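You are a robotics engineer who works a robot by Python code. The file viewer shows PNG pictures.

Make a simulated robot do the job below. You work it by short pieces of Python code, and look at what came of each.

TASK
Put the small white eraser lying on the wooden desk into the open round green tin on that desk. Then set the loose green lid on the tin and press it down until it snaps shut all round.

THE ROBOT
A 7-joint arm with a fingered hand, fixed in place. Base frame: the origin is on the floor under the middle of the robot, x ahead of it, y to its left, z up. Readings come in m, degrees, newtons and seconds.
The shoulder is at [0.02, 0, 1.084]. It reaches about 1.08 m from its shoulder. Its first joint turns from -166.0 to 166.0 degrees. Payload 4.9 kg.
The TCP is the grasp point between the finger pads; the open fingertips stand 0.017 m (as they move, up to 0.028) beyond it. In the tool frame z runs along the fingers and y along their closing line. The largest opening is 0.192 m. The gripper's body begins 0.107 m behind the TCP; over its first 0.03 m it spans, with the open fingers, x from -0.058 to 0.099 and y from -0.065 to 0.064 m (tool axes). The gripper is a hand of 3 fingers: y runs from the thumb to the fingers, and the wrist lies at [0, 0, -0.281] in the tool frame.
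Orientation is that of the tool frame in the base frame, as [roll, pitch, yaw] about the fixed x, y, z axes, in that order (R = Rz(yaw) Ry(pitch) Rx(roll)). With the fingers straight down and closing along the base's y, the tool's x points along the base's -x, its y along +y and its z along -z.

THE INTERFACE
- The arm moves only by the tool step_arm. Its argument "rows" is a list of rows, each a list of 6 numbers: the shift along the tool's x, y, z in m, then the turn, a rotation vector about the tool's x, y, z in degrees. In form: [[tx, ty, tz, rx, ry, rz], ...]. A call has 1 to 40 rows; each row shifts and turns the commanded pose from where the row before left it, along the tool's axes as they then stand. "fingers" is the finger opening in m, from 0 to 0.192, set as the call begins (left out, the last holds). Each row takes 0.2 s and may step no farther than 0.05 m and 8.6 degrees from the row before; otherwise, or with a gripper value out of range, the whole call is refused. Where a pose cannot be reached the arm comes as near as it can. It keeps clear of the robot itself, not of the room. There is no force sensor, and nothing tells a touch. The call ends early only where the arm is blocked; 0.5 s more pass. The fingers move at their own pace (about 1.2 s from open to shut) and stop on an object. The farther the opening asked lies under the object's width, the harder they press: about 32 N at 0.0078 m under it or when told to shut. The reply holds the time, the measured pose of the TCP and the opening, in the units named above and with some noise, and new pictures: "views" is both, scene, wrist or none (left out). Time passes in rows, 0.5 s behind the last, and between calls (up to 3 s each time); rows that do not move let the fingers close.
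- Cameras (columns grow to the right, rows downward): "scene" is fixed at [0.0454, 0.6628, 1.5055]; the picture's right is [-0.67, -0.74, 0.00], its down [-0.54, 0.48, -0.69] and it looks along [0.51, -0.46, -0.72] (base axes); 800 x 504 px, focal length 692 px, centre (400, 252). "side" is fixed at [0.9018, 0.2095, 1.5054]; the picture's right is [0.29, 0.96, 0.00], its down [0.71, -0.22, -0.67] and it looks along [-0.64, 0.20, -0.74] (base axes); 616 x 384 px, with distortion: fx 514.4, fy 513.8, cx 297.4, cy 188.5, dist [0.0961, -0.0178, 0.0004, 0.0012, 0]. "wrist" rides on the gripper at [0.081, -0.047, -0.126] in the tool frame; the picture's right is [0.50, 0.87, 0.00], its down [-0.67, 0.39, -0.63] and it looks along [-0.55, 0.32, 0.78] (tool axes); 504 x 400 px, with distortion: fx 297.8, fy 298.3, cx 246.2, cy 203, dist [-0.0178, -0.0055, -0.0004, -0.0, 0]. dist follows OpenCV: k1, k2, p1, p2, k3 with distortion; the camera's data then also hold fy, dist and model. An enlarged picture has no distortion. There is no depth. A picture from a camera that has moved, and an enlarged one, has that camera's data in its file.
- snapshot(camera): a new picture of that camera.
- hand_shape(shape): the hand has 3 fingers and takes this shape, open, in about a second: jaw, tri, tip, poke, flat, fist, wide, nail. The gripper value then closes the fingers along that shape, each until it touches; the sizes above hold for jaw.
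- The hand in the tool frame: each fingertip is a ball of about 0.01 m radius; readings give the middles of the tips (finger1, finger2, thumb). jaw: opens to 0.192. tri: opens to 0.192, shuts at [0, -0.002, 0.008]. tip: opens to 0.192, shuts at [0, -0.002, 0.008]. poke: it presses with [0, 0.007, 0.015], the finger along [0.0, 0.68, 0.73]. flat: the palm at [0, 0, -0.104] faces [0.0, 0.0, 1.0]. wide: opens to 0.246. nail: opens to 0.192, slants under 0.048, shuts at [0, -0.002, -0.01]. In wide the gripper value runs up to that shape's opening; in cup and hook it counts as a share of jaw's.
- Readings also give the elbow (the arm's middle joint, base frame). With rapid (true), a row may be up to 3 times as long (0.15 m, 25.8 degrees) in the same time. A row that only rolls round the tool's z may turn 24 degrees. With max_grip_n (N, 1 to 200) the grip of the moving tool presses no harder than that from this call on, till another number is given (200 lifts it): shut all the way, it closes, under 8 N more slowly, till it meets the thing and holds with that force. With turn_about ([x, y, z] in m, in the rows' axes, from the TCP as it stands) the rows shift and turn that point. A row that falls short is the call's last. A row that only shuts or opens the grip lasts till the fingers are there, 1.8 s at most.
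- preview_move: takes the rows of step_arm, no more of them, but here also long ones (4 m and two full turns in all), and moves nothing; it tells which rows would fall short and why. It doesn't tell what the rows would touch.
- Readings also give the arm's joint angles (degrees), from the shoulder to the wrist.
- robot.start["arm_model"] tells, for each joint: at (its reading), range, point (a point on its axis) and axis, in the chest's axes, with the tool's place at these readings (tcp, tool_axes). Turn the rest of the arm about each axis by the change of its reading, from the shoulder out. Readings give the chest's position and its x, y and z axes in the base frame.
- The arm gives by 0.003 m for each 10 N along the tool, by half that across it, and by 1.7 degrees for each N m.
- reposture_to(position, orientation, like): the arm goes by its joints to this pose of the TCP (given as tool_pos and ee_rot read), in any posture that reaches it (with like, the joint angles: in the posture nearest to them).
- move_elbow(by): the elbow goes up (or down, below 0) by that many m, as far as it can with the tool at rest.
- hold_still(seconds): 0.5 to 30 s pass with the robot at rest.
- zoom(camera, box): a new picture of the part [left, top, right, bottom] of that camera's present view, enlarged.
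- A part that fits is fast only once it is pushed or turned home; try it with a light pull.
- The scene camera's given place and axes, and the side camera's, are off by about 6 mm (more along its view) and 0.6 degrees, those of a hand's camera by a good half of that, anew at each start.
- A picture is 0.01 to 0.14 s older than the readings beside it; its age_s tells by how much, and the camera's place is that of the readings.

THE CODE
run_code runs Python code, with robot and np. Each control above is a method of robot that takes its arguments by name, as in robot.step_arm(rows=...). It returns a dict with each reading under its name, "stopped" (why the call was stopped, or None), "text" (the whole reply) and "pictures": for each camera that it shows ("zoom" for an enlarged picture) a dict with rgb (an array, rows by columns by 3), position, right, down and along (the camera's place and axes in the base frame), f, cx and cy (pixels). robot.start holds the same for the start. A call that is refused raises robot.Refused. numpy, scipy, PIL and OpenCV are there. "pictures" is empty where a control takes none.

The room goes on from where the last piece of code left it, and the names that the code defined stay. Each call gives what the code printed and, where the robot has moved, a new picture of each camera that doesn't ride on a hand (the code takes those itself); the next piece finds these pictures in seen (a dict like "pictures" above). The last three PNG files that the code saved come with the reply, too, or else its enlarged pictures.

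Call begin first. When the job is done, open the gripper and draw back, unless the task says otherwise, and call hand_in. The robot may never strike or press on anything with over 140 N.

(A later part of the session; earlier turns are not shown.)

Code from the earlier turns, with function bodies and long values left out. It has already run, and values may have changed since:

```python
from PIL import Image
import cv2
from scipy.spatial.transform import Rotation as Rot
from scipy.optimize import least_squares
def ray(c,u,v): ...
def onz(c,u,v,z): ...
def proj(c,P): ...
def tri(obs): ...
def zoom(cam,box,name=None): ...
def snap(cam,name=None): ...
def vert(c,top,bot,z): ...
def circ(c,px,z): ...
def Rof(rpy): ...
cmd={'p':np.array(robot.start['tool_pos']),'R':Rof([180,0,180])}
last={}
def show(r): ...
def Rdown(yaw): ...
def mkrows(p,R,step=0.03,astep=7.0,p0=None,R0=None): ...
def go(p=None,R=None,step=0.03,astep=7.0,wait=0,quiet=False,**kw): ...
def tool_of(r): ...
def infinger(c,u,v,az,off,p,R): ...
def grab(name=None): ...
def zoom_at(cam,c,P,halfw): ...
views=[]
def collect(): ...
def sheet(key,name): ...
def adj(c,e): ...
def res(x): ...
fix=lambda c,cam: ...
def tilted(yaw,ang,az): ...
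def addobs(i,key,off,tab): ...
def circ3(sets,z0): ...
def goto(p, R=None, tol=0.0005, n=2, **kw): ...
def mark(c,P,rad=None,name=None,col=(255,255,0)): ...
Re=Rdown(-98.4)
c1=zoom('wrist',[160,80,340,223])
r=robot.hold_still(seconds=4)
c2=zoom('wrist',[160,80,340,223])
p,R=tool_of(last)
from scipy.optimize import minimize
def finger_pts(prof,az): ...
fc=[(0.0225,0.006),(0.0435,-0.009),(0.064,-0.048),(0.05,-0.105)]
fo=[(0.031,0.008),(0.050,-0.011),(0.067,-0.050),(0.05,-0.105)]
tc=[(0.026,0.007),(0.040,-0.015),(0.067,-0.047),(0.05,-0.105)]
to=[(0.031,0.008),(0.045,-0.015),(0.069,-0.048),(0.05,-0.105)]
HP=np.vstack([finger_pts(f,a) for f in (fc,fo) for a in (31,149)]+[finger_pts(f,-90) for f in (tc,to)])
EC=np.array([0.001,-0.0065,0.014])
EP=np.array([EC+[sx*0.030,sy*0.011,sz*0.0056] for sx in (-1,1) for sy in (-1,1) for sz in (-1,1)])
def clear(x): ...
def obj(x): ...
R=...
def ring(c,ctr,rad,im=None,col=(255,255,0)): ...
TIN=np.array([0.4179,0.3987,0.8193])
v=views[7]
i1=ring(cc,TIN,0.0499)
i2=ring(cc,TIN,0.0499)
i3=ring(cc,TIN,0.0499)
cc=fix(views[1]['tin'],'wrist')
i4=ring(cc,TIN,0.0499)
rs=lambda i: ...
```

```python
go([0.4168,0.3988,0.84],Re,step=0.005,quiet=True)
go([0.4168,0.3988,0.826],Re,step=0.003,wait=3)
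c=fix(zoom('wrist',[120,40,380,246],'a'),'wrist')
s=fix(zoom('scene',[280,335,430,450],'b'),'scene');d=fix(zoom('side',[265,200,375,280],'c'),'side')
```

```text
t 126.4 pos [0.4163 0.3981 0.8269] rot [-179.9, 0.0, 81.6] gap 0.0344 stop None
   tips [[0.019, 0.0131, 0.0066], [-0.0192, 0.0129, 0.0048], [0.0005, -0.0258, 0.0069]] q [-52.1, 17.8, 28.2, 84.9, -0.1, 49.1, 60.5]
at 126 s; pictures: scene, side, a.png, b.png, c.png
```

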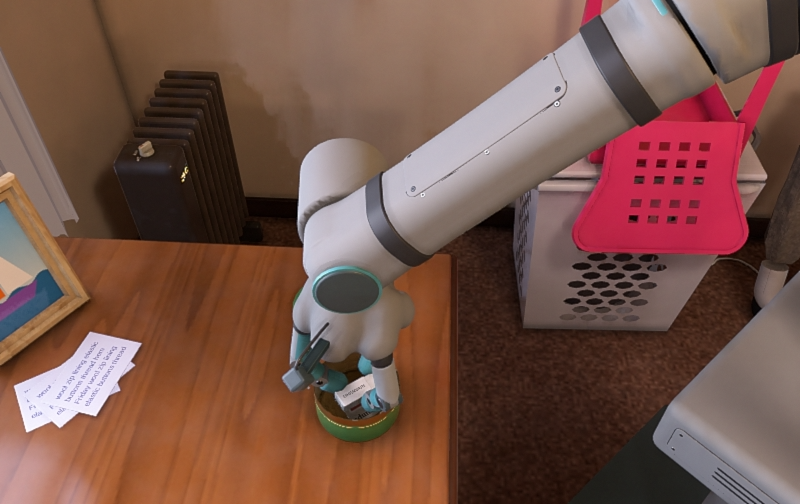

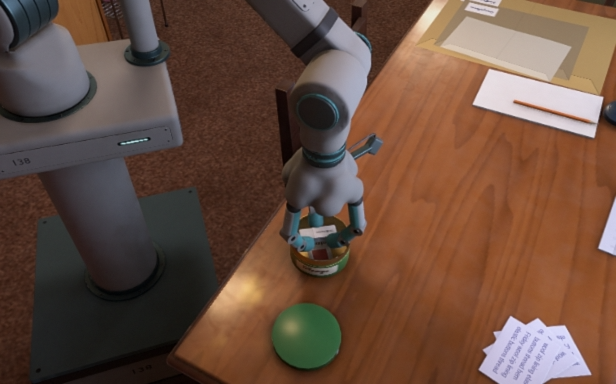

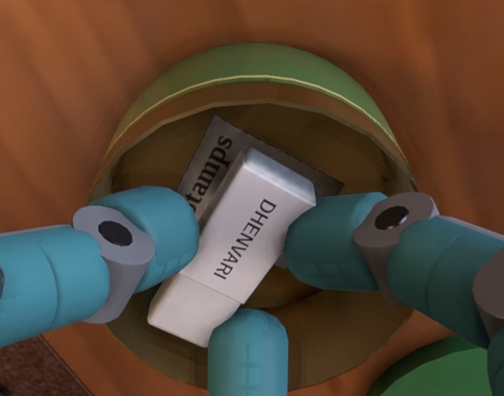

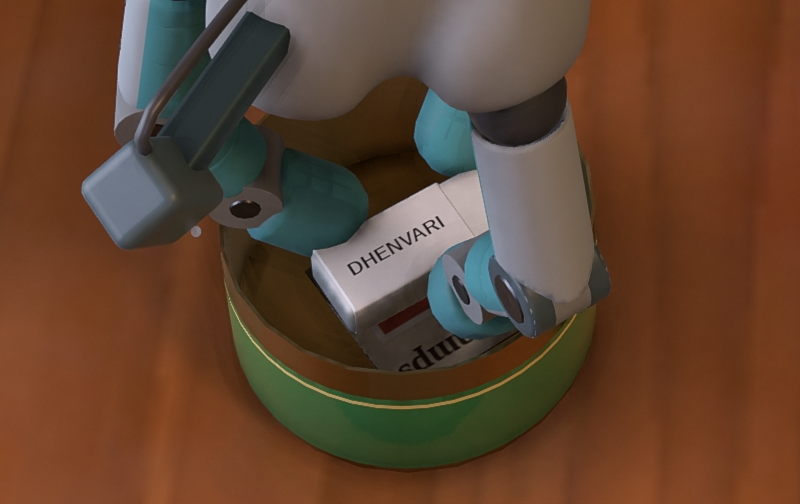

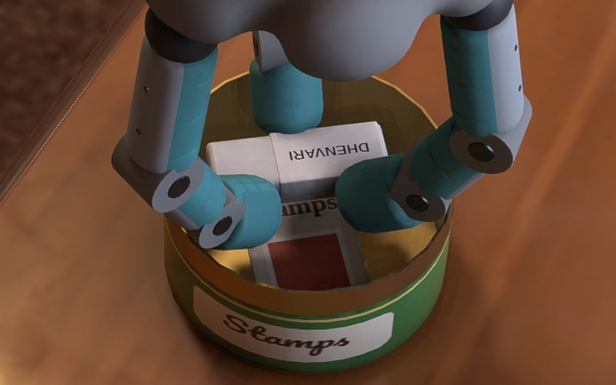

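```python
go([0.4172,0.399,0.824],Re,step=0.002,wait=1)
go(fingers=0.040,wait=6)
c=fix(zoom('wrist',[120,40,380,246],'a'),'wrist')
d=fix(zoom('side',[265,200,375,280],'c'),'side')
```

```text
t 127.3 pos [0.4157 0.3985 0.8253] rot [-179.9, 0.0, 81.6] gap 0.0344 stop None
   tips [[0.019, 0.0131, 0.0066], [-0.0192, 0.0129, 0.0048], [0.0005, -0.0258, 0.0069]] q [-52.1, 18.0, 28.2, 84.8, -0.1, 49.0, 60.5]
t 129.3 pos [0.4172 0.3994 0.8243] rot [180.0, 0.0, 81.6] gap 0.0406 stop None
   tips [[0.0254, 0.0153, 0.0082], [-0.0261, 0.0154, 0.0087], [0.0004, -0.03, 0.0074]] q [-52.1, 17.9, 28.2, 84.8, -0.1, 49.0, 60.6]
at 129 s; pictures: scene, side, a.png, c.png
```

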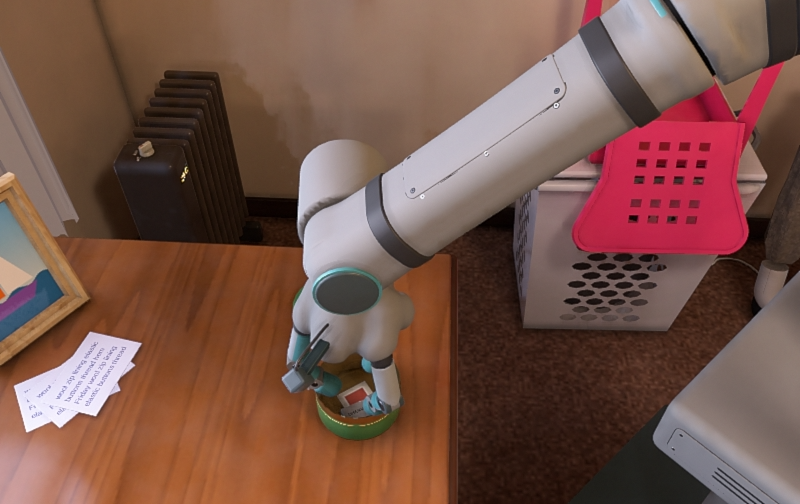

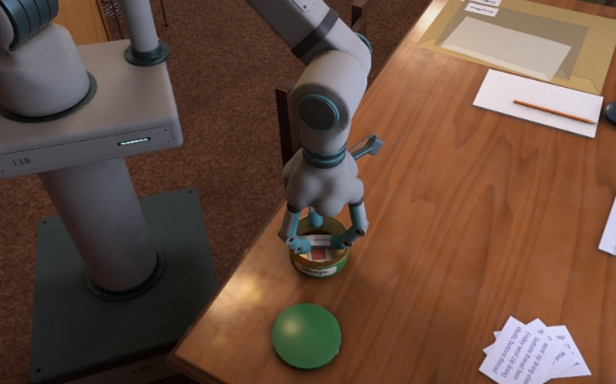

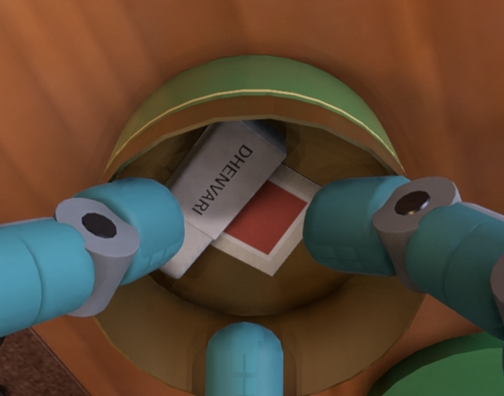

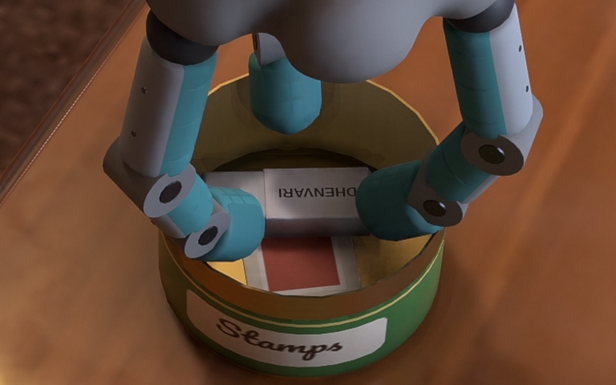

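```python
go([0.4172,0.399,0.835],Re,step=0.003,quiet=True)
go([0.4172,0.399,0.90],Re,step=0.015,quiet=True)
views2=[]
P_tin=np.array([0.419,0.396,0.815]);P_lid=np.array([0.5587,0.3305,0.779])
def collect2():
    c=snap('wrist');dist=lambda P:np.linalg.norm(P-c['position'])
    d={'full':c}
    d['lid']=zoom_at('wrist',c,P_lid,max(42,298*0.085/dist(P_lid)))
    d['tin']=zoom_at('wrist',c,P_tin,max(42,298*0.085/dist(P_tin)))
    views2.append(d)
go([0.45,0.44,0.92],Rdown(-90),fingers=0.192,wait=3);collect2()
go([0.44,0.36,0.92],Rdown(0),wait=3);collect2()
go([0.52,0.32,0.92],Rdown(70),wait=3);collect2()
S2=fix(zoom('scene',[290,338,424,448]),'scene');D2=fix(zoom('side',[268,207,370,287]),'side')
im=[cv2.resize(v[k]['rgb'],(504,400)) if v[k] is not None else np.zeros((400,504,3),np.uint8) for k in ('tin','lid') for v in views2]
Image.fromarray(np.vstack([np.hstack(im[:3]),np.hstack(im[3:])])).save('a.png')
Image.fromarray(S2['rgb']).save('b.png');Image.fromarray(D2['rgb']).save('c.png')
```

```text
t 133.3 pos [0.4478 0.4398 0.9216] rot [-180.0, -0.1, 89.8] gap 0.1915 stop None
   tips [[0.0909, 0.053, 0.0078], [-0.0914, 0.0522, 0.0076], [-0.0006, -0.106, 0.0079]] q [-52.2, 21.1, 21.2, 74.7, 0.0, 62.9, 52.4]
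t 136.6 pos [0.4405 0.3589 0.921 ] rot [179.8, -0.1, 179.7] gap 0.1911 stop None
   tips [[0.0909, 0.053, 0.0078], [-0.0914, 0.0522, 0.0076], [-0.0001, -0.1047, 0.0089]] q [-47.5, 10.3, 24.5, 86.5, 0.2, 58.6, -42.4]
t 139.3 pos [0.5197 0.3179 0.9209] rot [179.8, 0.3, -109.8] gap 0.1911 stop None
   tips [[0.0909, 0.053, 0.0078], [-0.0914, 0.0522, 0.0076], [-0.0004, -0.1061, 0.0072]] q [-39.1, 17.2, 22.7, 78.8, 0.1, 61.1, -121.1]
at 139 s; pictures: scene, side, a.png, b.png, c.png
```

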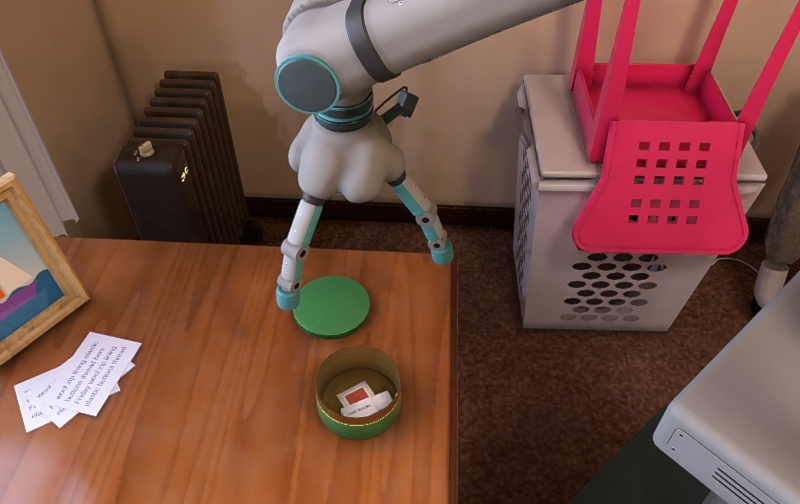

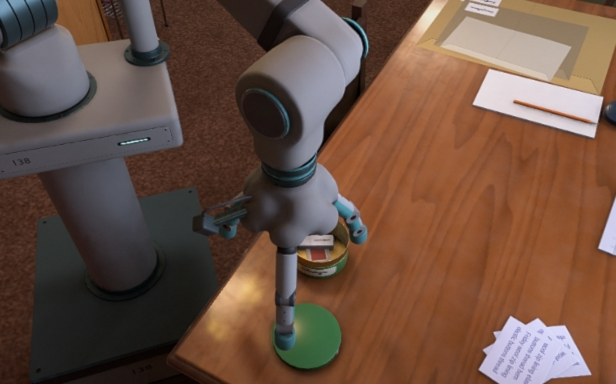

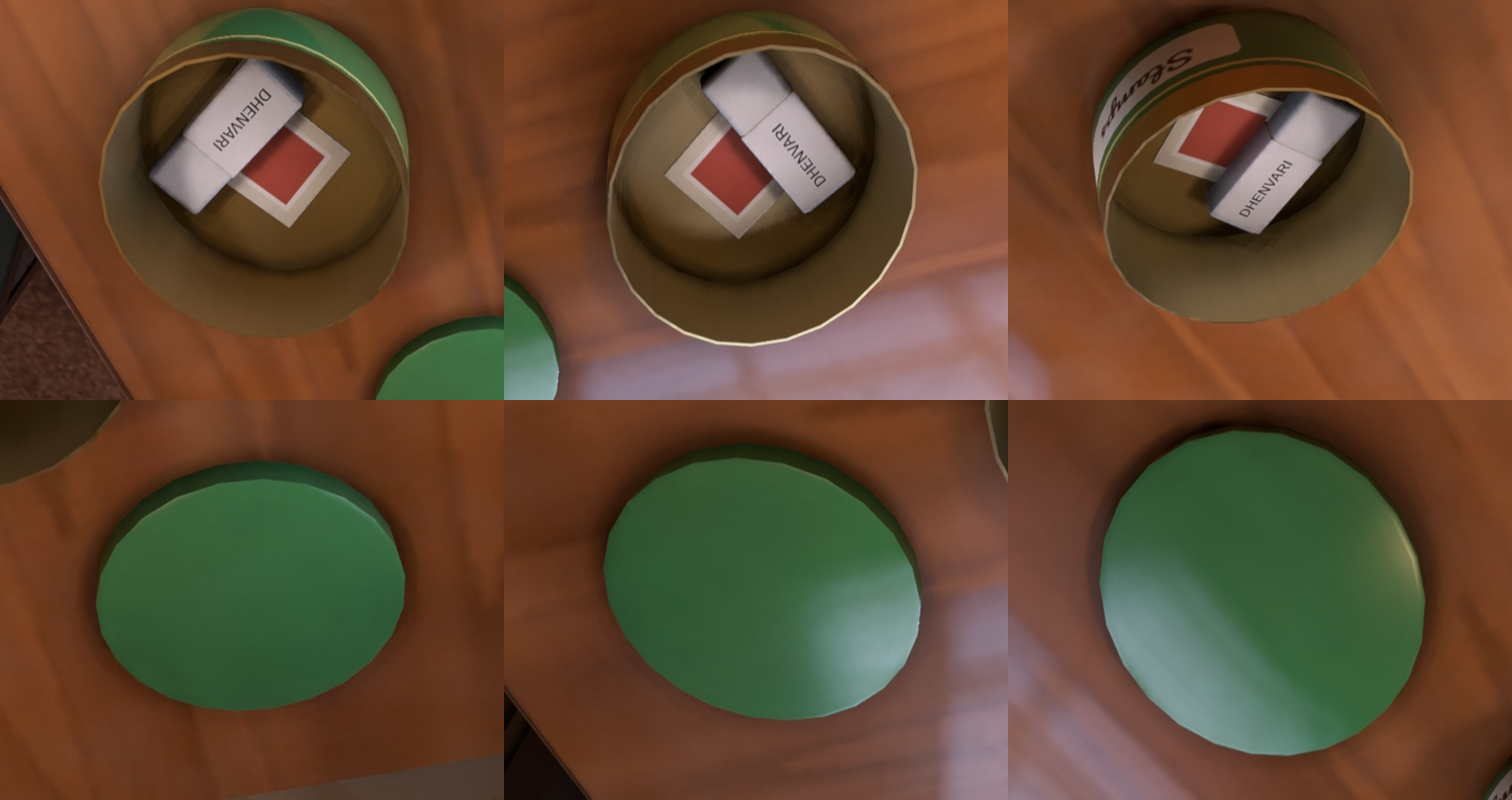

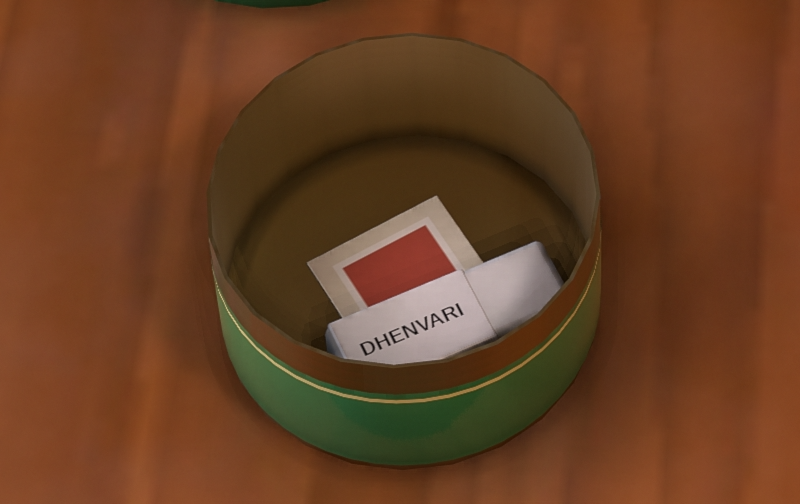

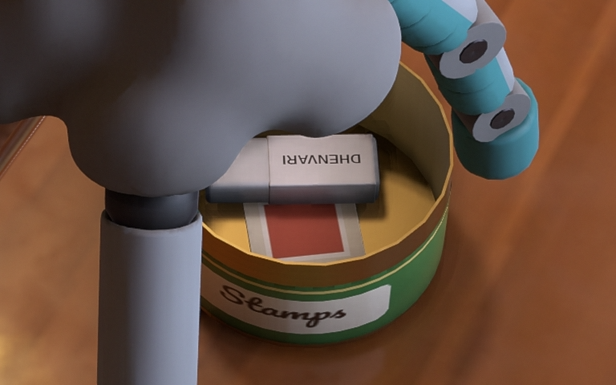

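```python
from scipy.ndimage import map_coordinates,gaussian_filter,gaussian_filter1d
def polar(c,ctr,r0,r1,na=180,dr=0.0001):
    a=np.linspace(0,2*np.pi,na,endpoint=False);rr=np.arange(r0,r1,dr)
    P=np.array(ctr)[None,None,:]+np.stack([np.cos(a)[:,None]*rr,np.sin(a)[:,None]*rr,np.zeros((na,len(rr)))],2)
    uv=proj(c,P.reshape(-1,3))
    I=np.stack([map_coordinates(c['rgb'][:,:,k].astype(float),[uv[:,1],uv[:,0]],order=1,mode='nearest') for k in range(3)],1).reshape(na,len(rr),3)
    return a,rr,I,uv.reshape(na,len(rr),2)
def rimpx(c,ctr,R0=0.0493,w=0.004):
    a,rr,I,uv=polar(c,ctr,R0-w,R0+w)
    G=I[:,:,1]+0.3*I[:,:,0]
    G=gaussian_filter1d(G,1.5,axis=1);k=10
    S=np.minimum(G[:,k:-k]-G[:,:-2*k],G[:,k:-k]-G[:,2*k:])
    j=S.argmax(1);ok=S.max(1)>10
    return [tuple(uv[i,j[i]+k]) for i in range(len(a)) if ok[i]]
def circ3r(sets,x0,fixz=None):
    rays=[[ray(c,u,v) for u,v in px] for c,px in sets]
    O=np.array([o for s in rays for o,d in s]);Dd=np.array([d for s in rays for o,d in s])
    def f(x):
        z=x[2] if fixz is None else fixz
        P=O+Dd*((z-O[:,2])/Dd[:,2])[:,None]
        return np.hypot(P[:,0]-x[0],P[:,1]-x[1])-x[3]
    s=least_squares(f,x0,x_scale=0.001,loss='cauchy',f_scale=0.0003)
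    return s.x,round(float(np.median(np.abs(s.fun))),5),len(O)
ctr=np.array([0.4195,0.3955,0.8193])
cs=[fix(v['tin'],'wrist') for v in views2]
for it in range(2):
    sets=[(c,rimpx(c,ctr)) for c in cs]
    x,e,n=circ3r(sets,[*ctr,0.0493]);print(x,e,n);ctr=x[:3]
for st in sets: print('  ',circ3r([st],x,fixz=x[2]))
TIN=x[:3].copy()
print('old',circ3r([(fix(v['tin'],'wrist'),rimpx(fix(v['tin'],'wrist'),[0.4179,0.3987,0.8193])) for v in views],[0.4179,0.3987,0.8193,0.0493]))
def lidpx(c,ctr,R0=0.0522,w=0.003,far_only=True):
    a,rr,I,uv=polar(c,ctr,R0-w,R0+w)
    G=(I[:,:,1]-I[:,:,0])/(I[:,:,1]+I[:,:,0]+1)
    G=-gaussian_filter1d(G,2,axis=1,order=1)
    j=G.argmax(1);out=[]
    for i in range(len(a)):
        n=np.array([np.cos(a[i]),np.sin(a[i])]);pt=ctr[:2]+n*R0
        if (not far_only or n@(c['position'][:2]-pt)<0) and G[i].max()>0.012: out.append(tuple(uv[i,j[i]]))
    return out
ctr=np.array([0.5587,0.3305,0.7792])
cl=[fix(v['lid'],'wrist') for v in views2+views[1:6]+views[7:] if v['lid'] is not None]
sets=[(c,lidpx(c,ctr)) for c in cl]
x,e,n=circ3r(sets,[*ctr,0.0522]);print('lid',x,e,n);LID=x[:3].copy()
for st in sets: print('  ',circ3r([st],x,fixz=x[2]))
Image.fromarray(np.hstack([cv2.resize(ring(c,TIN,0.0493),(504,400)) for c in cs])).save('a.png')
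Image.fromarray(ring(S2,TIN,0.0497)).save('b.png')
```

```text
[0.4189 0.3974 0.8178 0.0493] 0.00022 394
[0.4189 0.3974 0.8177 0.0493] 0.00023 395
   (array([0.4196, 0.3959, 0.8172, 0.0496]), 0.00012, 100)
   (array([0.4187, 0.3974, 0.8176, 0.0494]), 0.00011, 178)
   (array([0.419 , 0.3981, 0.8177, 0.0497]), 0.00014, 117)
old (array([0.4179, 0.3991, 0.819 , 0.0495]), 0.00023, 1210)
lid [0.5585 0.3307 0.7791 0.0522] 0.00037 966
   (array([0.5578, 0.3313, 0.779 , 0.052 ]), 0.00012, 102)
   (array([0.5566, 0.3317, 0.7791, 0.0519]), 9e-05, 105)
   (array([0.5589, 0.3318, 0.779 , 0.0522]), 0.00011, 119)
   (array([0.5582, 0.3307, 0.7796, 0.0519]), 0.0001, 119)
   (array([0.5584, 0.3307, 0.7791, 0.0522]), 0.0001, 105)
   (array([0.5585, 0.3308, 0.7791, 0.0523]), 0.00013, 100)
   (array([0.5587, 0.3302, 0.779 , 0.0522]), 0.0001, 100)
   (array([0.5583, 0.3312, 0.7791, 0.0521]), 0.0001, 103)
   (array([0.5594, 0.3302, 0.7788, 0.0525]), 0.0001, 113)
at 139 s; pictures: a.png, b.png
```

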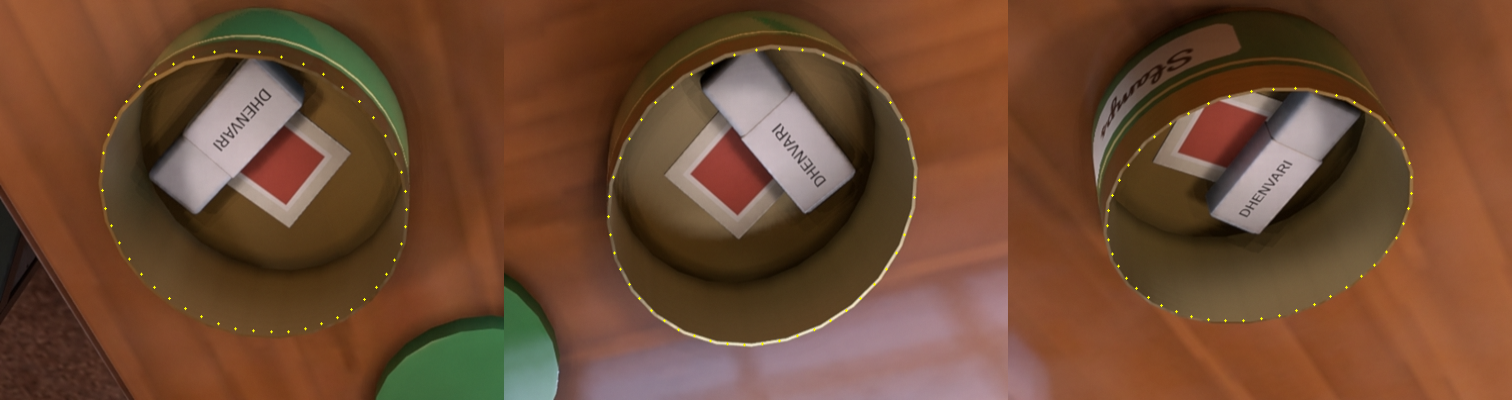

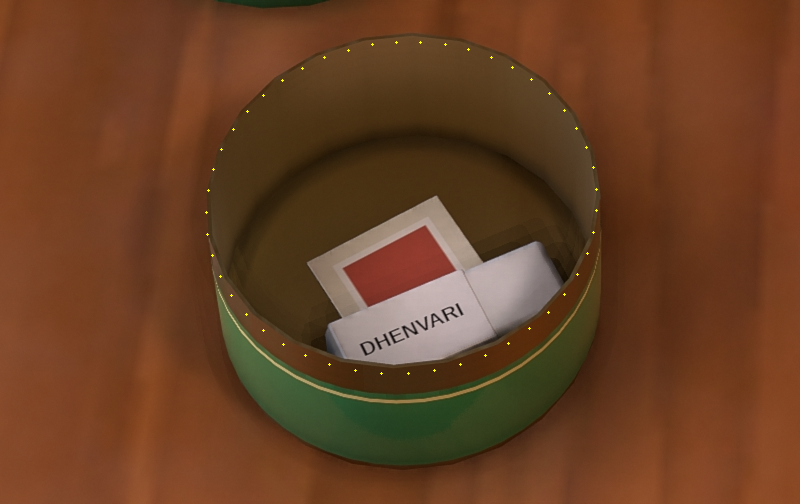

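```python
TIN=np.array([0.4190,0.3967,0.819])
R0=Rdown(0)
go([0.5585,0.3307,0.88],R0,fingers=0.125,wait=2)
go([0.5585,0.3307,0.82],R0,step=0.01,wait=1,quiet=True)
go([0.5585,0.3307,0.802],R0,step=0.004,wait=3)
c=fix(snap('wrist','a'),'wrist')
s=fix(zoom('scene',[255,245,415,346],'b'),'scene');d=fix(zoom('side',[235,285,385,379],'c'),'side')
```

```text
t 141.8 pos [0.5571 0.3296 0.8813] rot [179.9, -0.1, 179.8] gap 0.1244 stop None
   tips [[0.0615, 0.0354, 0.0077], [-0.0625, 0.0361, 0.0084], [-0.0001, -0.0717, 0.0081]] q [-37.8, 26.2, 22.1, 71.4, 0.2, 60.3, -52.0]
t 145.1 pos [0.5576 0.3288 0.8024] rot [179.9, -0.1, 179.9] gap 0.1244 stop None
   tips [[0.0615, 0.0354, 0.0077], [-0.0625, 0.0361, 0.0084], [-0.0001, -0.0717, 0.0081]] q [-37.7, 31.5, 25.0, 70.5, 0.2, 53.0, -52.3]
at 145 s; pictures: scene, side, a.png, b.png, c.png
```

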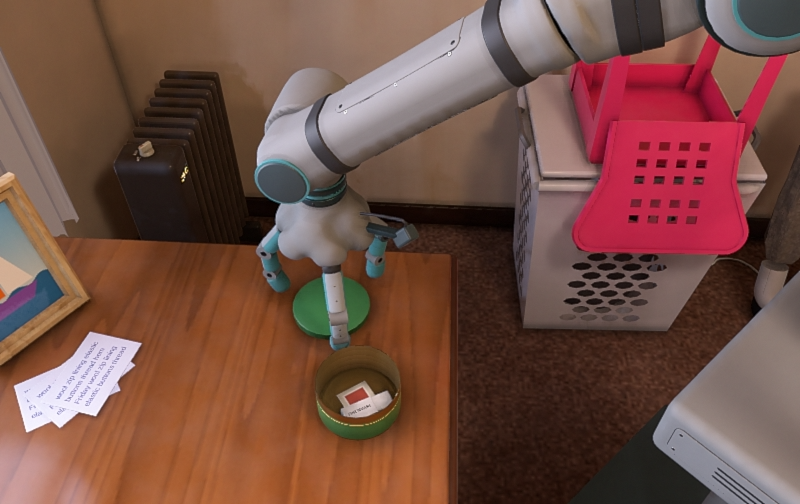

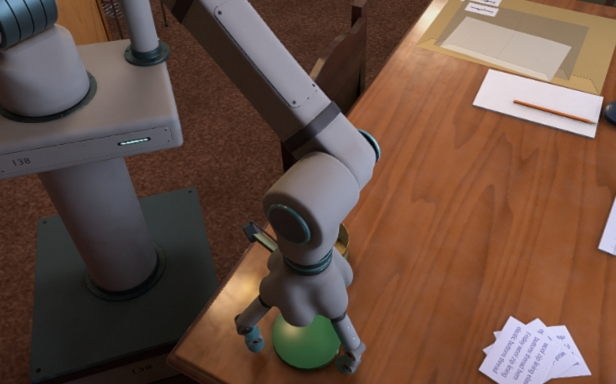

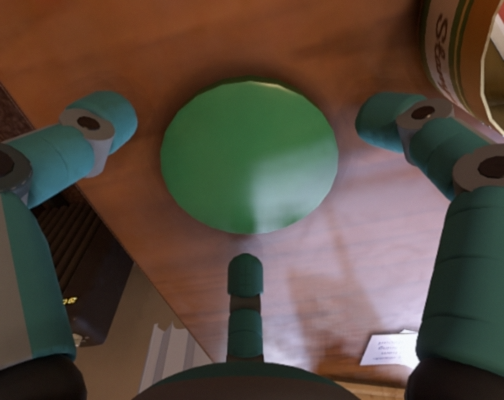

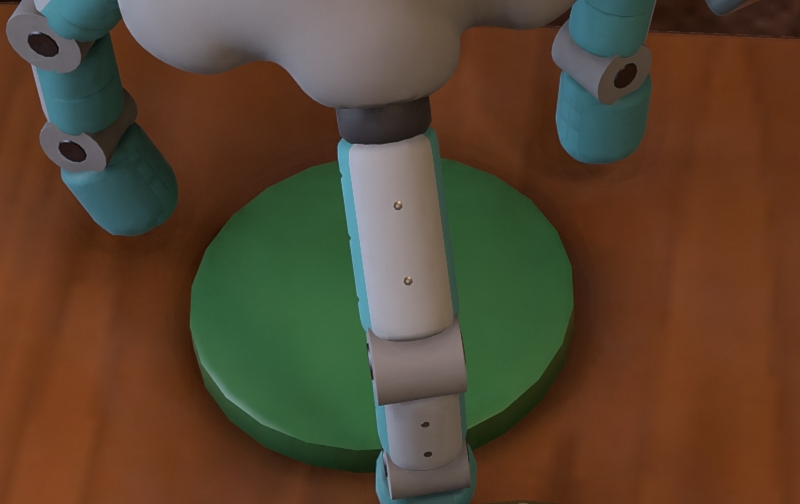

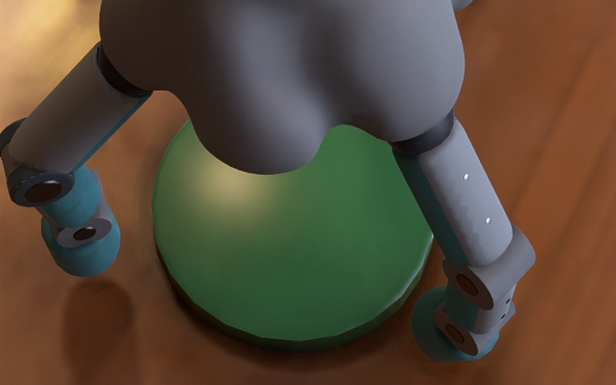

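```python
def wz(box,name=None):
    r=robot.zoom(camera='wrist',box=box);c=fix(r['pictures']['zoom'],'wrist')
    if name: Image.fromarray(c['rgb']).save(name+'.png')
    return c
def camtool(c):
    # camera re-expressed in the tool frame (nominal mount + calibration)
    d=dict(c)
    d['position']=CAMT['position'];d['right']=CAMT['right'];d['down']=CAMT['down'];d['along']=CAMT['along']
    return d
st=robot.start;c0=fix(st['pictures']['wrist'],'wrist')
Ms=[];Ps=[]
for v in views:
    cc=fix(v['full'],'wrist');Ps.append(v['R'].inv().apply(cc['position']-v['p']));Ms.append(v['R'].inv().apply(np.array([cc['right'],cc['down'],cc['along']])))
print(np.mean(Ps,0),np.std(Ps,0),np.std(Ms,0).max())
M=np.mean(Ms,0);U,_,Vt=np.linalg.svd(M);M=U@Vt
CAMT={'position':np.mean(Ps,0),'right':M[0],'down':M[1],'along':M[2]}
def lid_in_tool(c,z0=0.023):
    ct=camtool(c);ctr=np.array([0,0,z0])
    for it in range(3):
        px=lidpx(ct,ctr,far_only=False,w=0.004)
        rays=[ray(ct,*q) for q in px];O=np.array([r[0] for r in rays]);Dd=np.array([r[1] for r in rays])
        def f(x):
            P=O+Dd*((x[2]-O[:,2])/Dd[:,2])[:,None];return np.hypot(P[:,0]-x[0],P[:,1]-x[1])-0.0522
        s=least_squares(f,ctr,x_scale=0.001,loss='cauchy',f_scale=0.0003);ctr=s.x
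    return ctr,round(float(np.median(np.abs(s.fun))),5),len(px)
c=wz([125,55,375,253],'a')
print(lid_in_tool(c))
```

```text
[ 0.0838 -0.0475 -0.1266] [0.0008 0.0011 0.0007] 0.0017198859372762796
(array([-0.0001,  0.0024,  0.0224]), 0.00012, 164)
at 145 s; pictures: a.png
```

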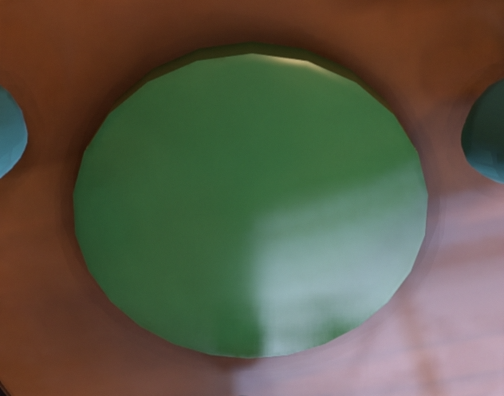

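```python
go([0.5587,0.3322,0.795],R0,step=0.003,fingers=0.114,wait=3)
print(lid_in_tool(wz([115,55,385,269]),0.016))
for z in (0.789,0.787,0.785):
    go([0.5587,0.3322,z],R0,step=0.002,wait=3)
    print(z,lid_in_tool(wz([115,55,385,269],'a'),0.009))
s=fix(zoom('scene',[255,255,415,356],'b'),'scene');d=fix(zoom('side',[235,285,385,379],'c'),'side')
```

```text
t 146.4 pos [0.5597 0.3313 0.7945] rot [179.9, -0.1, 179.9] gap 0.1139 stop None
   tips [[0.058, 0.0328, 0.0083], [-0.0565, 0.0326, 0.0081], [-0.0002, -0.0667, 0.0076]] q [-37.7, 32.3, 25.1, 70.1, 0.2, 52.6, -52.3]
(array([0.0009, 0.0014, 0.0155]), 0.00019, 160)
t 147.7 pos [0.5575 0.3311 0.7887] rot [179.9, -0.1, 179.9] gap 0.1139 stop None
   tips [[0.058, 0.0328, 0.0083], [-0.0565, 0.0326, 0.0081], [-0.0002, -0.0667, 0.0076]] q [-37.8, 32.7, 25.2, 69.9, 0.2, 52.1, -52.2]
0.789 (array([0.0005, 0.0006, 0.0101]), 0.0002, 161)
t 148.6 pos [0.5586 0.3322 0.7877] rot [179.8, -0.1, 179.9] gap 0.1142 stop None
   tips [[0.0583, 0.0342, 0.0078], [-0.0578, 0.0339, 0.0075], [-0.0002, -0.0667, 0.0076]] q [-37.7, 32.6, 25.3, 70.0, 0.3, 52.0, -52.3]
0.787 (array([-0.    ,  0.0011,  0.0095]), 0.0002, 158)
t 149.6 pos [0.5598 0.331  0.7891] rot [179.5, -0.1, 179.9] gap 0.1137 stop None
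   tips [[0.0583, 0.0324, 0.0086], [-0.0568, 0.0324, 0.0075], [-0.0002, -0.0667, 0.0076]] q [-37.6, 32.7, 25.3, 69.9, 0.6, 51.8, -52.7]
0.785 (array([0.0011, 0.0009, 0.0089]), 0.0002, 157)
at 150 s; pictures: scene, side, a.png, b.png, c.png
```

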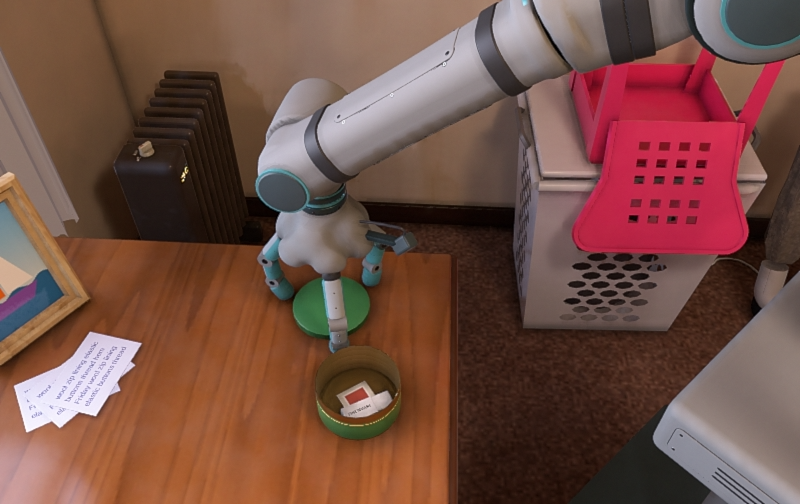

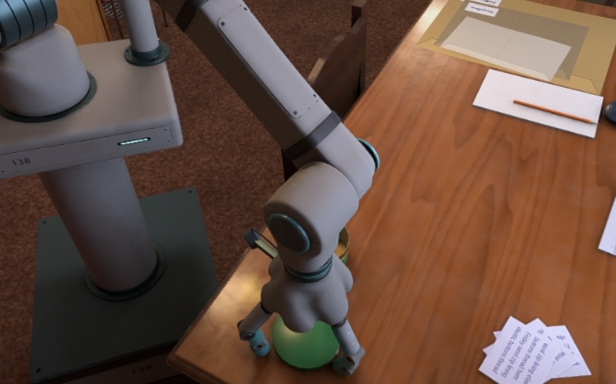

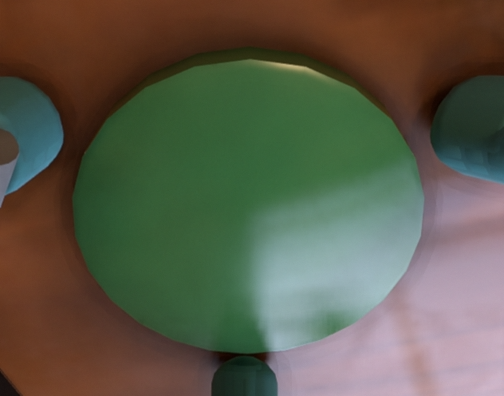

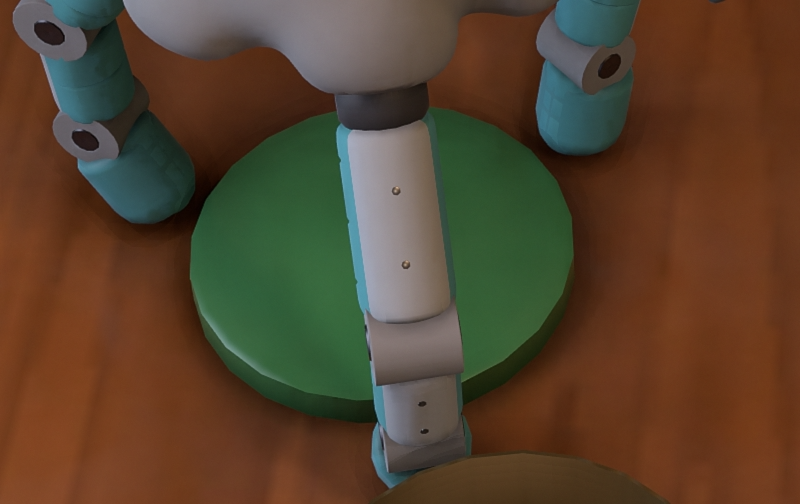

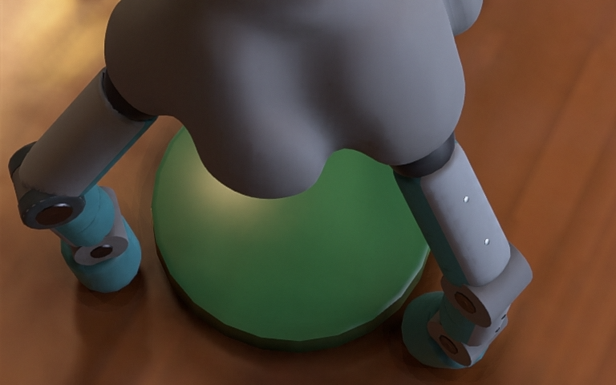

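```python
go([0.5585,0.3324,0.7868],R0,step=0.002,wait=1)
go(fingers=0.098,max_grip_n=7,wait=12)
print(lid_in_tool(wz([115,55,385,269]),0.009))
go([0.5585,0.3324,0.799],R0,step=0.002,wait=3)
print(lid_in_tool(wz([115,55,385,269]),0.009))
show(robot.hold_still(seconds=3))
print(lid_in_tool(wz([115,55,385,269],'a'),0.009))
s=fix(zoom('scene',[255,255,415,356],'b'),'scene');d=fix(zoom('side',[235,285,385,379],'c'),'side')
```

```text
t 150.1 pos [0.559  0.3322 0.7887] rot [179.6, 0.1, 179.9] gap 0.1136 stop None
   tips [[0.058, 0.0331, 0.0073], [-0.0564, 0.0331, 0.0081], [-0.0002, -0.0667, 0.0076]] q [-37.8, 32.6, 25.4, 70.1, 0.3, 51.6, -52.3]
t 153.3 pos [0.5591 0.3325 0.7885] rot [179.8, -0.1, 179.9] gap 0.0991 stop None
   tips [[0.053, 0.0293, 0.0083], [-0.0506, 0.03, 0.0069], [-0.0001, -0.0586, 0.0079]] q [-37.7, 32.8, 25.2, 69.8, 0.3, 52.0, -52.2]
(array([0.0002, 0.0006, 0.0094]), 0.0002, 151)
t 155.4 pos [0.5584 0.3325 0.8001] rot [179.9, -0.1, 179.9] gap 0.0981 stop None
   tips [[0.0507, 0.0291, 0.0073], [-0.0513, 0.0289, 0.0086], [-0.0001, -0.0583, 0.0073]] q [-37.8, 31.8, 24.9, 70.3, 0.2, 53.0, -52.2]
(array([-0.0006,  0.0006,  0.0207]), 0.00021, 145)
t 158.4 pos [0.5584 0.3325 0.8   ] rot [179.9, -0.1, 179.9] gap 0.0981 stop None
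   tips [[0.0507, 0.0291, 0.0073], [-0.0513, 0.0289, 0.0086], [-0.0001, -0.0583, 0.0073]] q [-37.8, 31.8, 24.9, 70.3, 0.2, 53.0, -52.2]
(array([-0.0006,  0.0007,  0.0206]), 0.0002, 151)
at 158 s; pictures: scene, side, a.png, b.png, c.png
```

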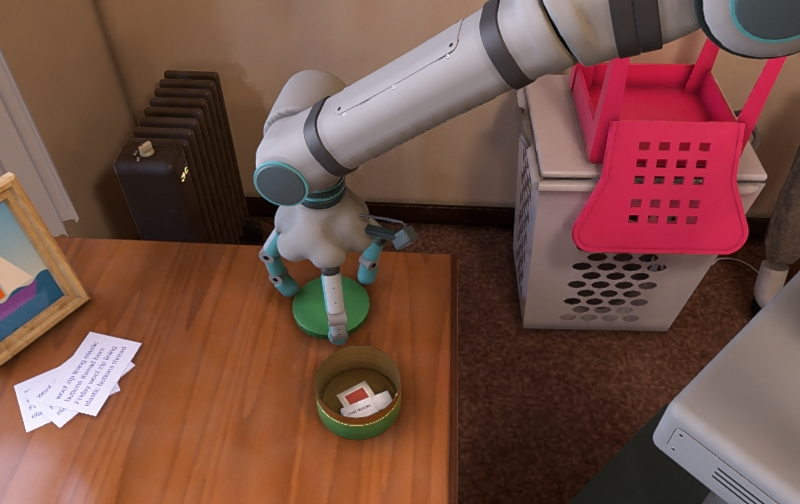

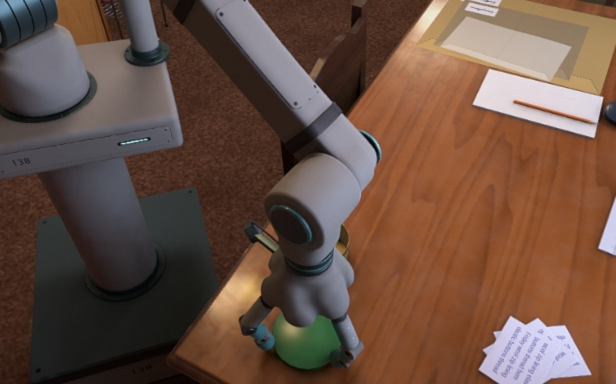

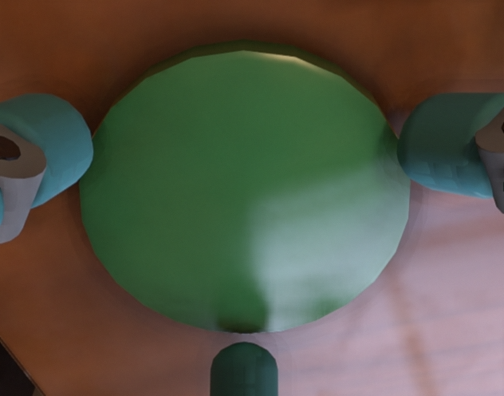

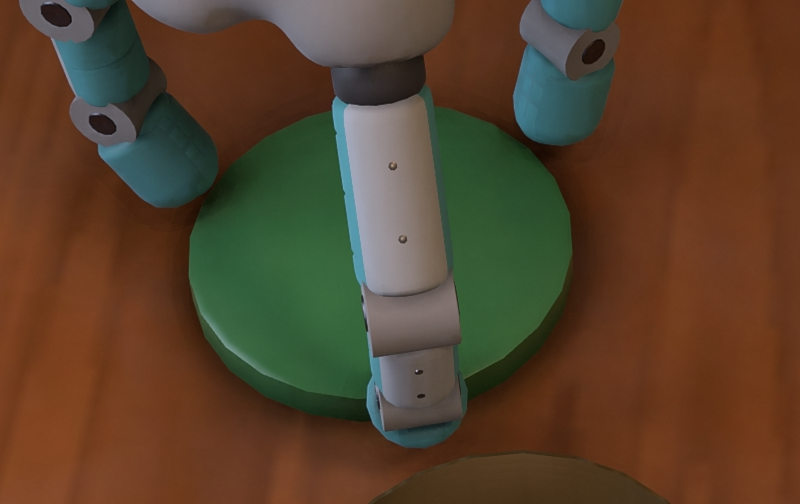

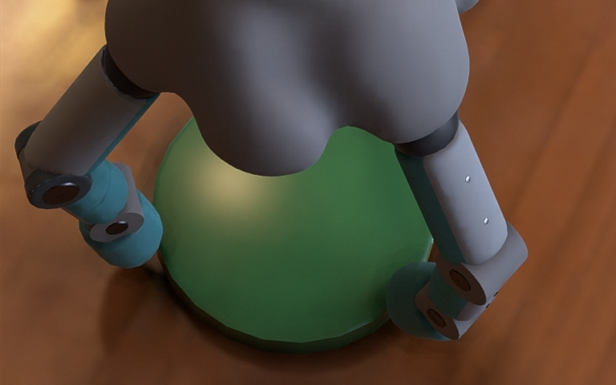

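```python
go(fingers=0.112,wait=4,quiet=True)
go([0.5587,0.3326,0.7866],R0,step=0.003,wait=2)
print(lid_in_tool(wz([115,55,385,269]),0.009))
go(fingers=0.088,max_grip_n=8,wait=12)
print(lid_in_tool(wz([115,55,385,269],'a'),0.009))
s=fix(zoom('scene',[255,255,415,356],'b'),'scene');d=fix(zoom('side',[235,285,385,379],'c'),'side')
```

```text
t 161.9 pos [0.5601 0.3331 0.7885] rot [179.7, 0.0, 180.0] gap 0.1108 stop None
   tips [[0.0569, 0.0318, 0.0066], [-0.0566, 0.033, 0.007], [-0.0003, -0.0648, 0.0064]] q [-37.7, 32.8, 25.3, 69.8, 0.3, 51.9, -52.3]
(array([ 0.0005, -0.0003,  0.0091]), 0.00019, 162)
t 165.0 pos [0.5602 0.3331 0.7887] rot [179.7, -0.1, 179.9] gap 0.0993 stop None
   tips [[0.0511, 0.0302, 0.0082], [-0.0514, 0.0295, 0.0073], [-0.0002, -0.06, 0.0071]] q [-37.7, 32.9, 25.2, 69.7, 0.4, 52.1, -52.3]
(array([-0.    , -0.0005,  0.0094]), 0.00021, 144)
at 165 s; pictures: scene, side, a.png, b.png, c.png
```

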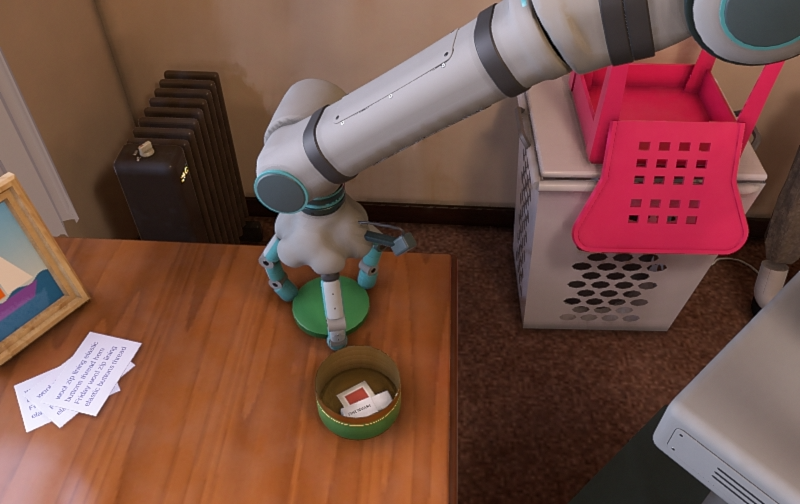

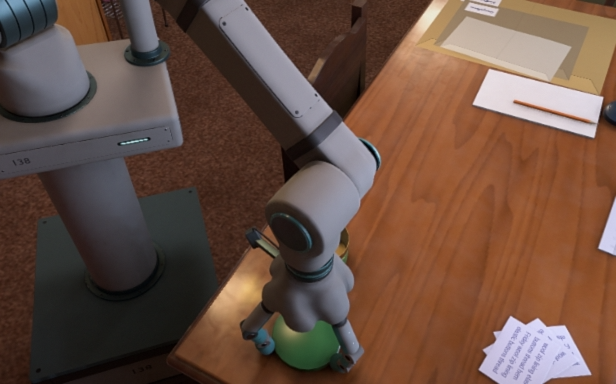

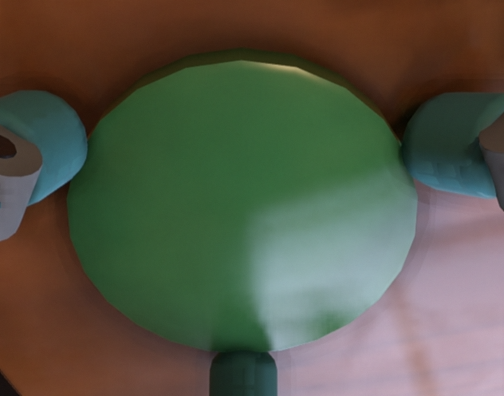

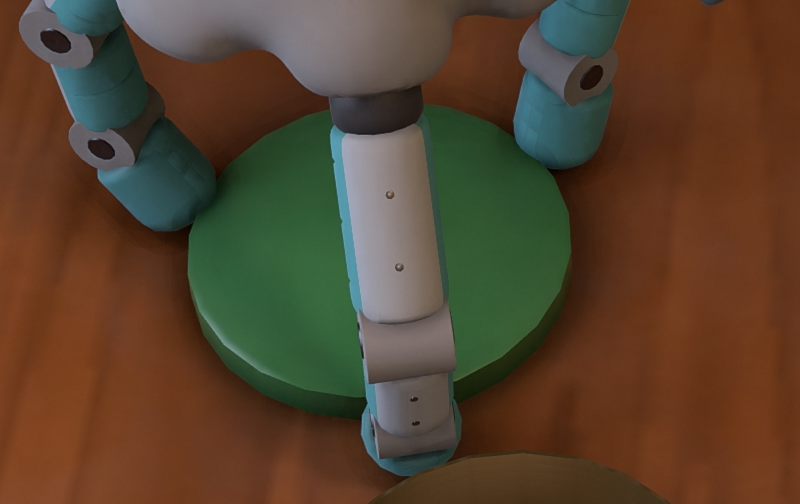

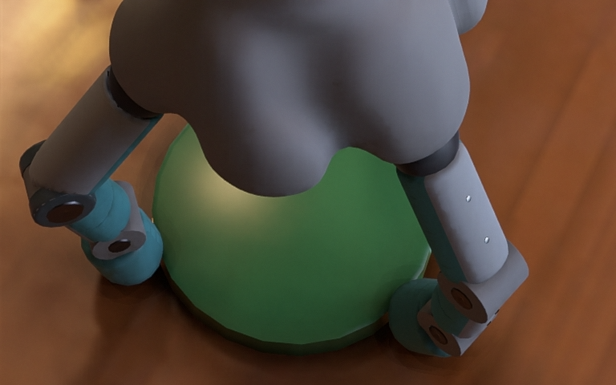

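```python
for z in (0.791,0.799):
    go([0.5587,0.3326,z],R0,step=0.0015,wait=2)
    print(lid_in_tool(wz([115,55,385,269]),0.009))
show(robot.hold_still(seconds=3))
print(lid_in_tool(wz([115,55,385,269],'a'),0.009))
s=fix(zoom('scene',[255,255,415,356],'b'),'scene');d=fix(zoom('side',[235,285,385,379],'c'),'side')
```

```text
t 166.5 pos [0.5575 0.3317 0.7927] rot [179.9, -0.2, 179.9] gap 0.0931 stop None
   tips [[0.0479, 0.0252, 0.0068], [-0.0492, 0.0284, 0.0064], [0.0001, -0.0574, 0.0083]] q [-37.8, 32.4, 25.1, 70.0, 0.2, 52.5, -52.2]
(array([ 0.0002, -0.0005,  0.0139]), 0.00022, 139)
t 168.4 pos [0.5591 0.3325 0.7988] rot [179.9, -0.1, 179.9] gap 0.0869 stop None
   tips [[0.0462, 0.0256, 0.0087], [-0.0455, 0.0259, 0.0077], [-0.0001, -0.0533, 0.0081]] q [-37.8, 31.9, 25.0, 70.2, 0.2, 52.9, -52.2]
(array([ 0.0026, -0.0041,  0.0173]), 0.00036, 138)
t 171.4 pos [0.5591 0.3325 0.7988] rot [179.9, -0.1, 179.9] gap 0.087 stop None
   tips [[0.0462, 0.0256, 0.0087], [-0.0455, 0.0259, 0.0077], [-0.0002, -0.0542, 0.0076]] q [-37.8, 31.9, 25.0, 70.2, 0.2, 52.9, -52.2]
(array([ 0.0004, -0.0026,  0.0196]), 0.00027, 139)
at 171 s; pictures: scene, side, a.png, b.png, c.png
```

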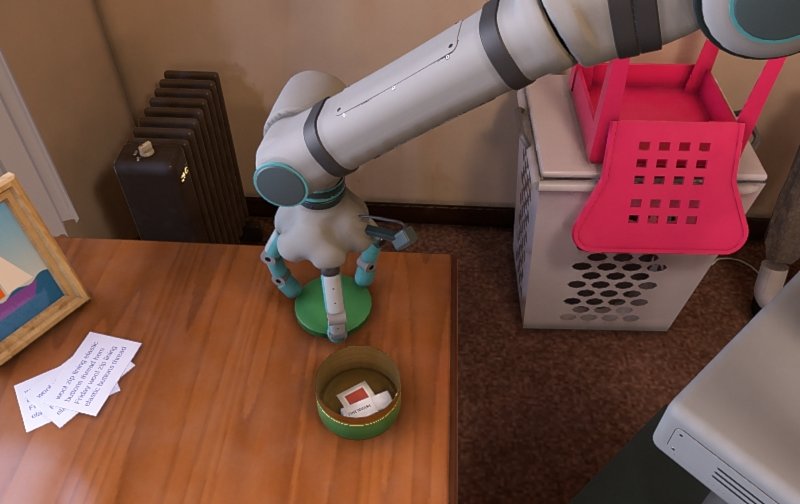

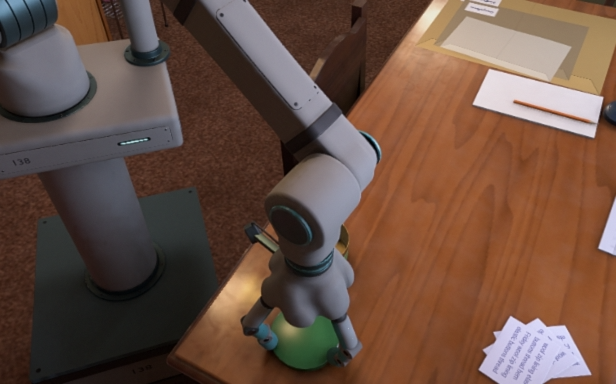

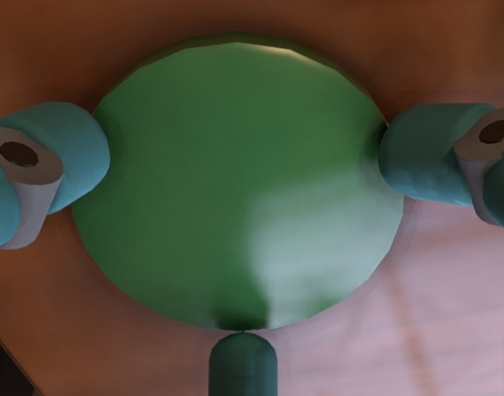

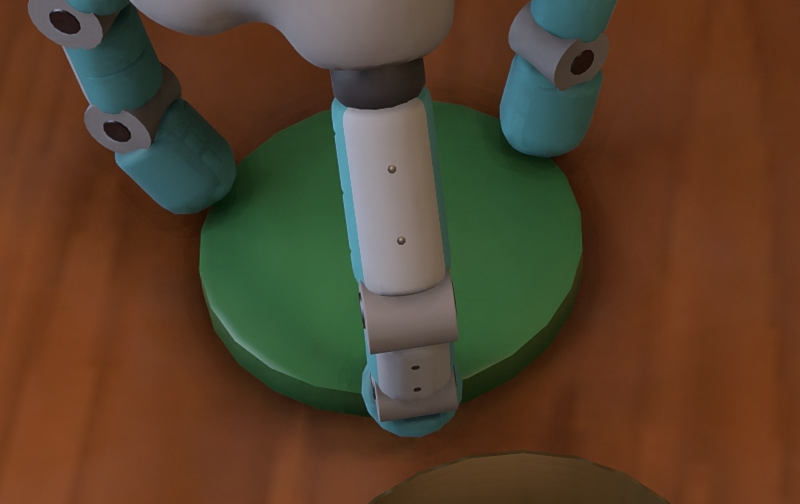

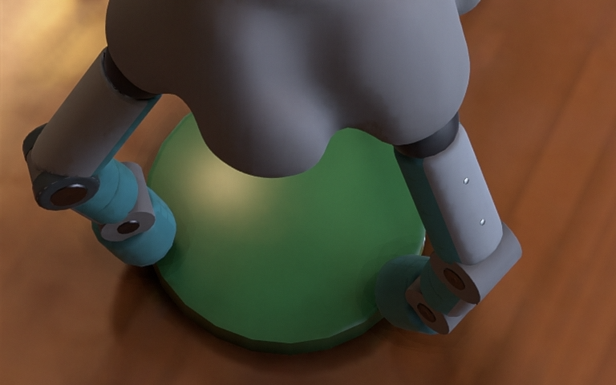

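```python
go(fingers=0.115,wait=3,quiet=True)
go([0.5587,0.3326,0.90],R0,step=0.02,wait=1,quiet=True)
ims=[];SH={}
def rec(tag):
    c=fix(snap('wrist'),'wrist');SH[tag]=(c,np.array(last['fingertips']))
    im=c['rgb'].copy();cv2.putText(im,tag,(150,25),0,0.7,(255,255,0),2);ims.append(im)
    print(tag,last['finger_gap'],last['fingertips'])
go(fingers=0.105,wait=5,quiet=True);rec('jaw105')
r=robot.hand_shape(shape='wide');last.update(r)
go(fingers=0.105,wait=12,quiet=True);rec('wide105')
r=robot.hand_shape(shape='flat');last.update(r);go(wait=4,quiet=True);rec('flat open')
go(fingers=0.105,wait=8,quiet=True);rec('flat105')
r=robot.hand_shape(shape='fist');last.update(r);go(wait=4,quiet=True);rec('fist open')
r=robot.hand_shape(shape='nail');last.update(r);go(fingers=0.105,wait=12,quiet=True);rec('nail105')
Image.fromarray(np.vstack([np.hstack(ims[:3]),np.hstack(ims[3:])])).save('a.png')
```

```text
jaw105 0.1048 [[0.0536, 0.0306, 0.0085], [-0.0536, 0.03, 0.0087], [0.0007, -0.0623, 0.0076]]
wide105 0.1048 [[0.0537, 0.0309, 0.007], [-0.0534, 0.0309, 0.008], [-0.0005, -0.0615, 0.007]]
flat open 0.1844 [[0.0204, 0.0176, 0.0184], [-0.0243, 0.0132, 0.0193], [0.0, 0.0349, -0.0126]]
flat105 0.1844 [[0.0204, 0.0176, 0.0184], [-0.0243, 0.0132, 0.0193], [0.0, 0.0349, -0.0126]]
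fist open 0.0 [[-0.012, -0.0112, -0.0132], [0.0142, -0.0274, -0.031], [0.0006, 0.0319, -0.043]]
nail105 0.105 [[0.0532, 0.0313, 0.0077], [-0.0538, 0.032, 0.0085], [0.0, -0.0627, 0.0082]]
at 199 s; pictures: scene, side, a.png
```

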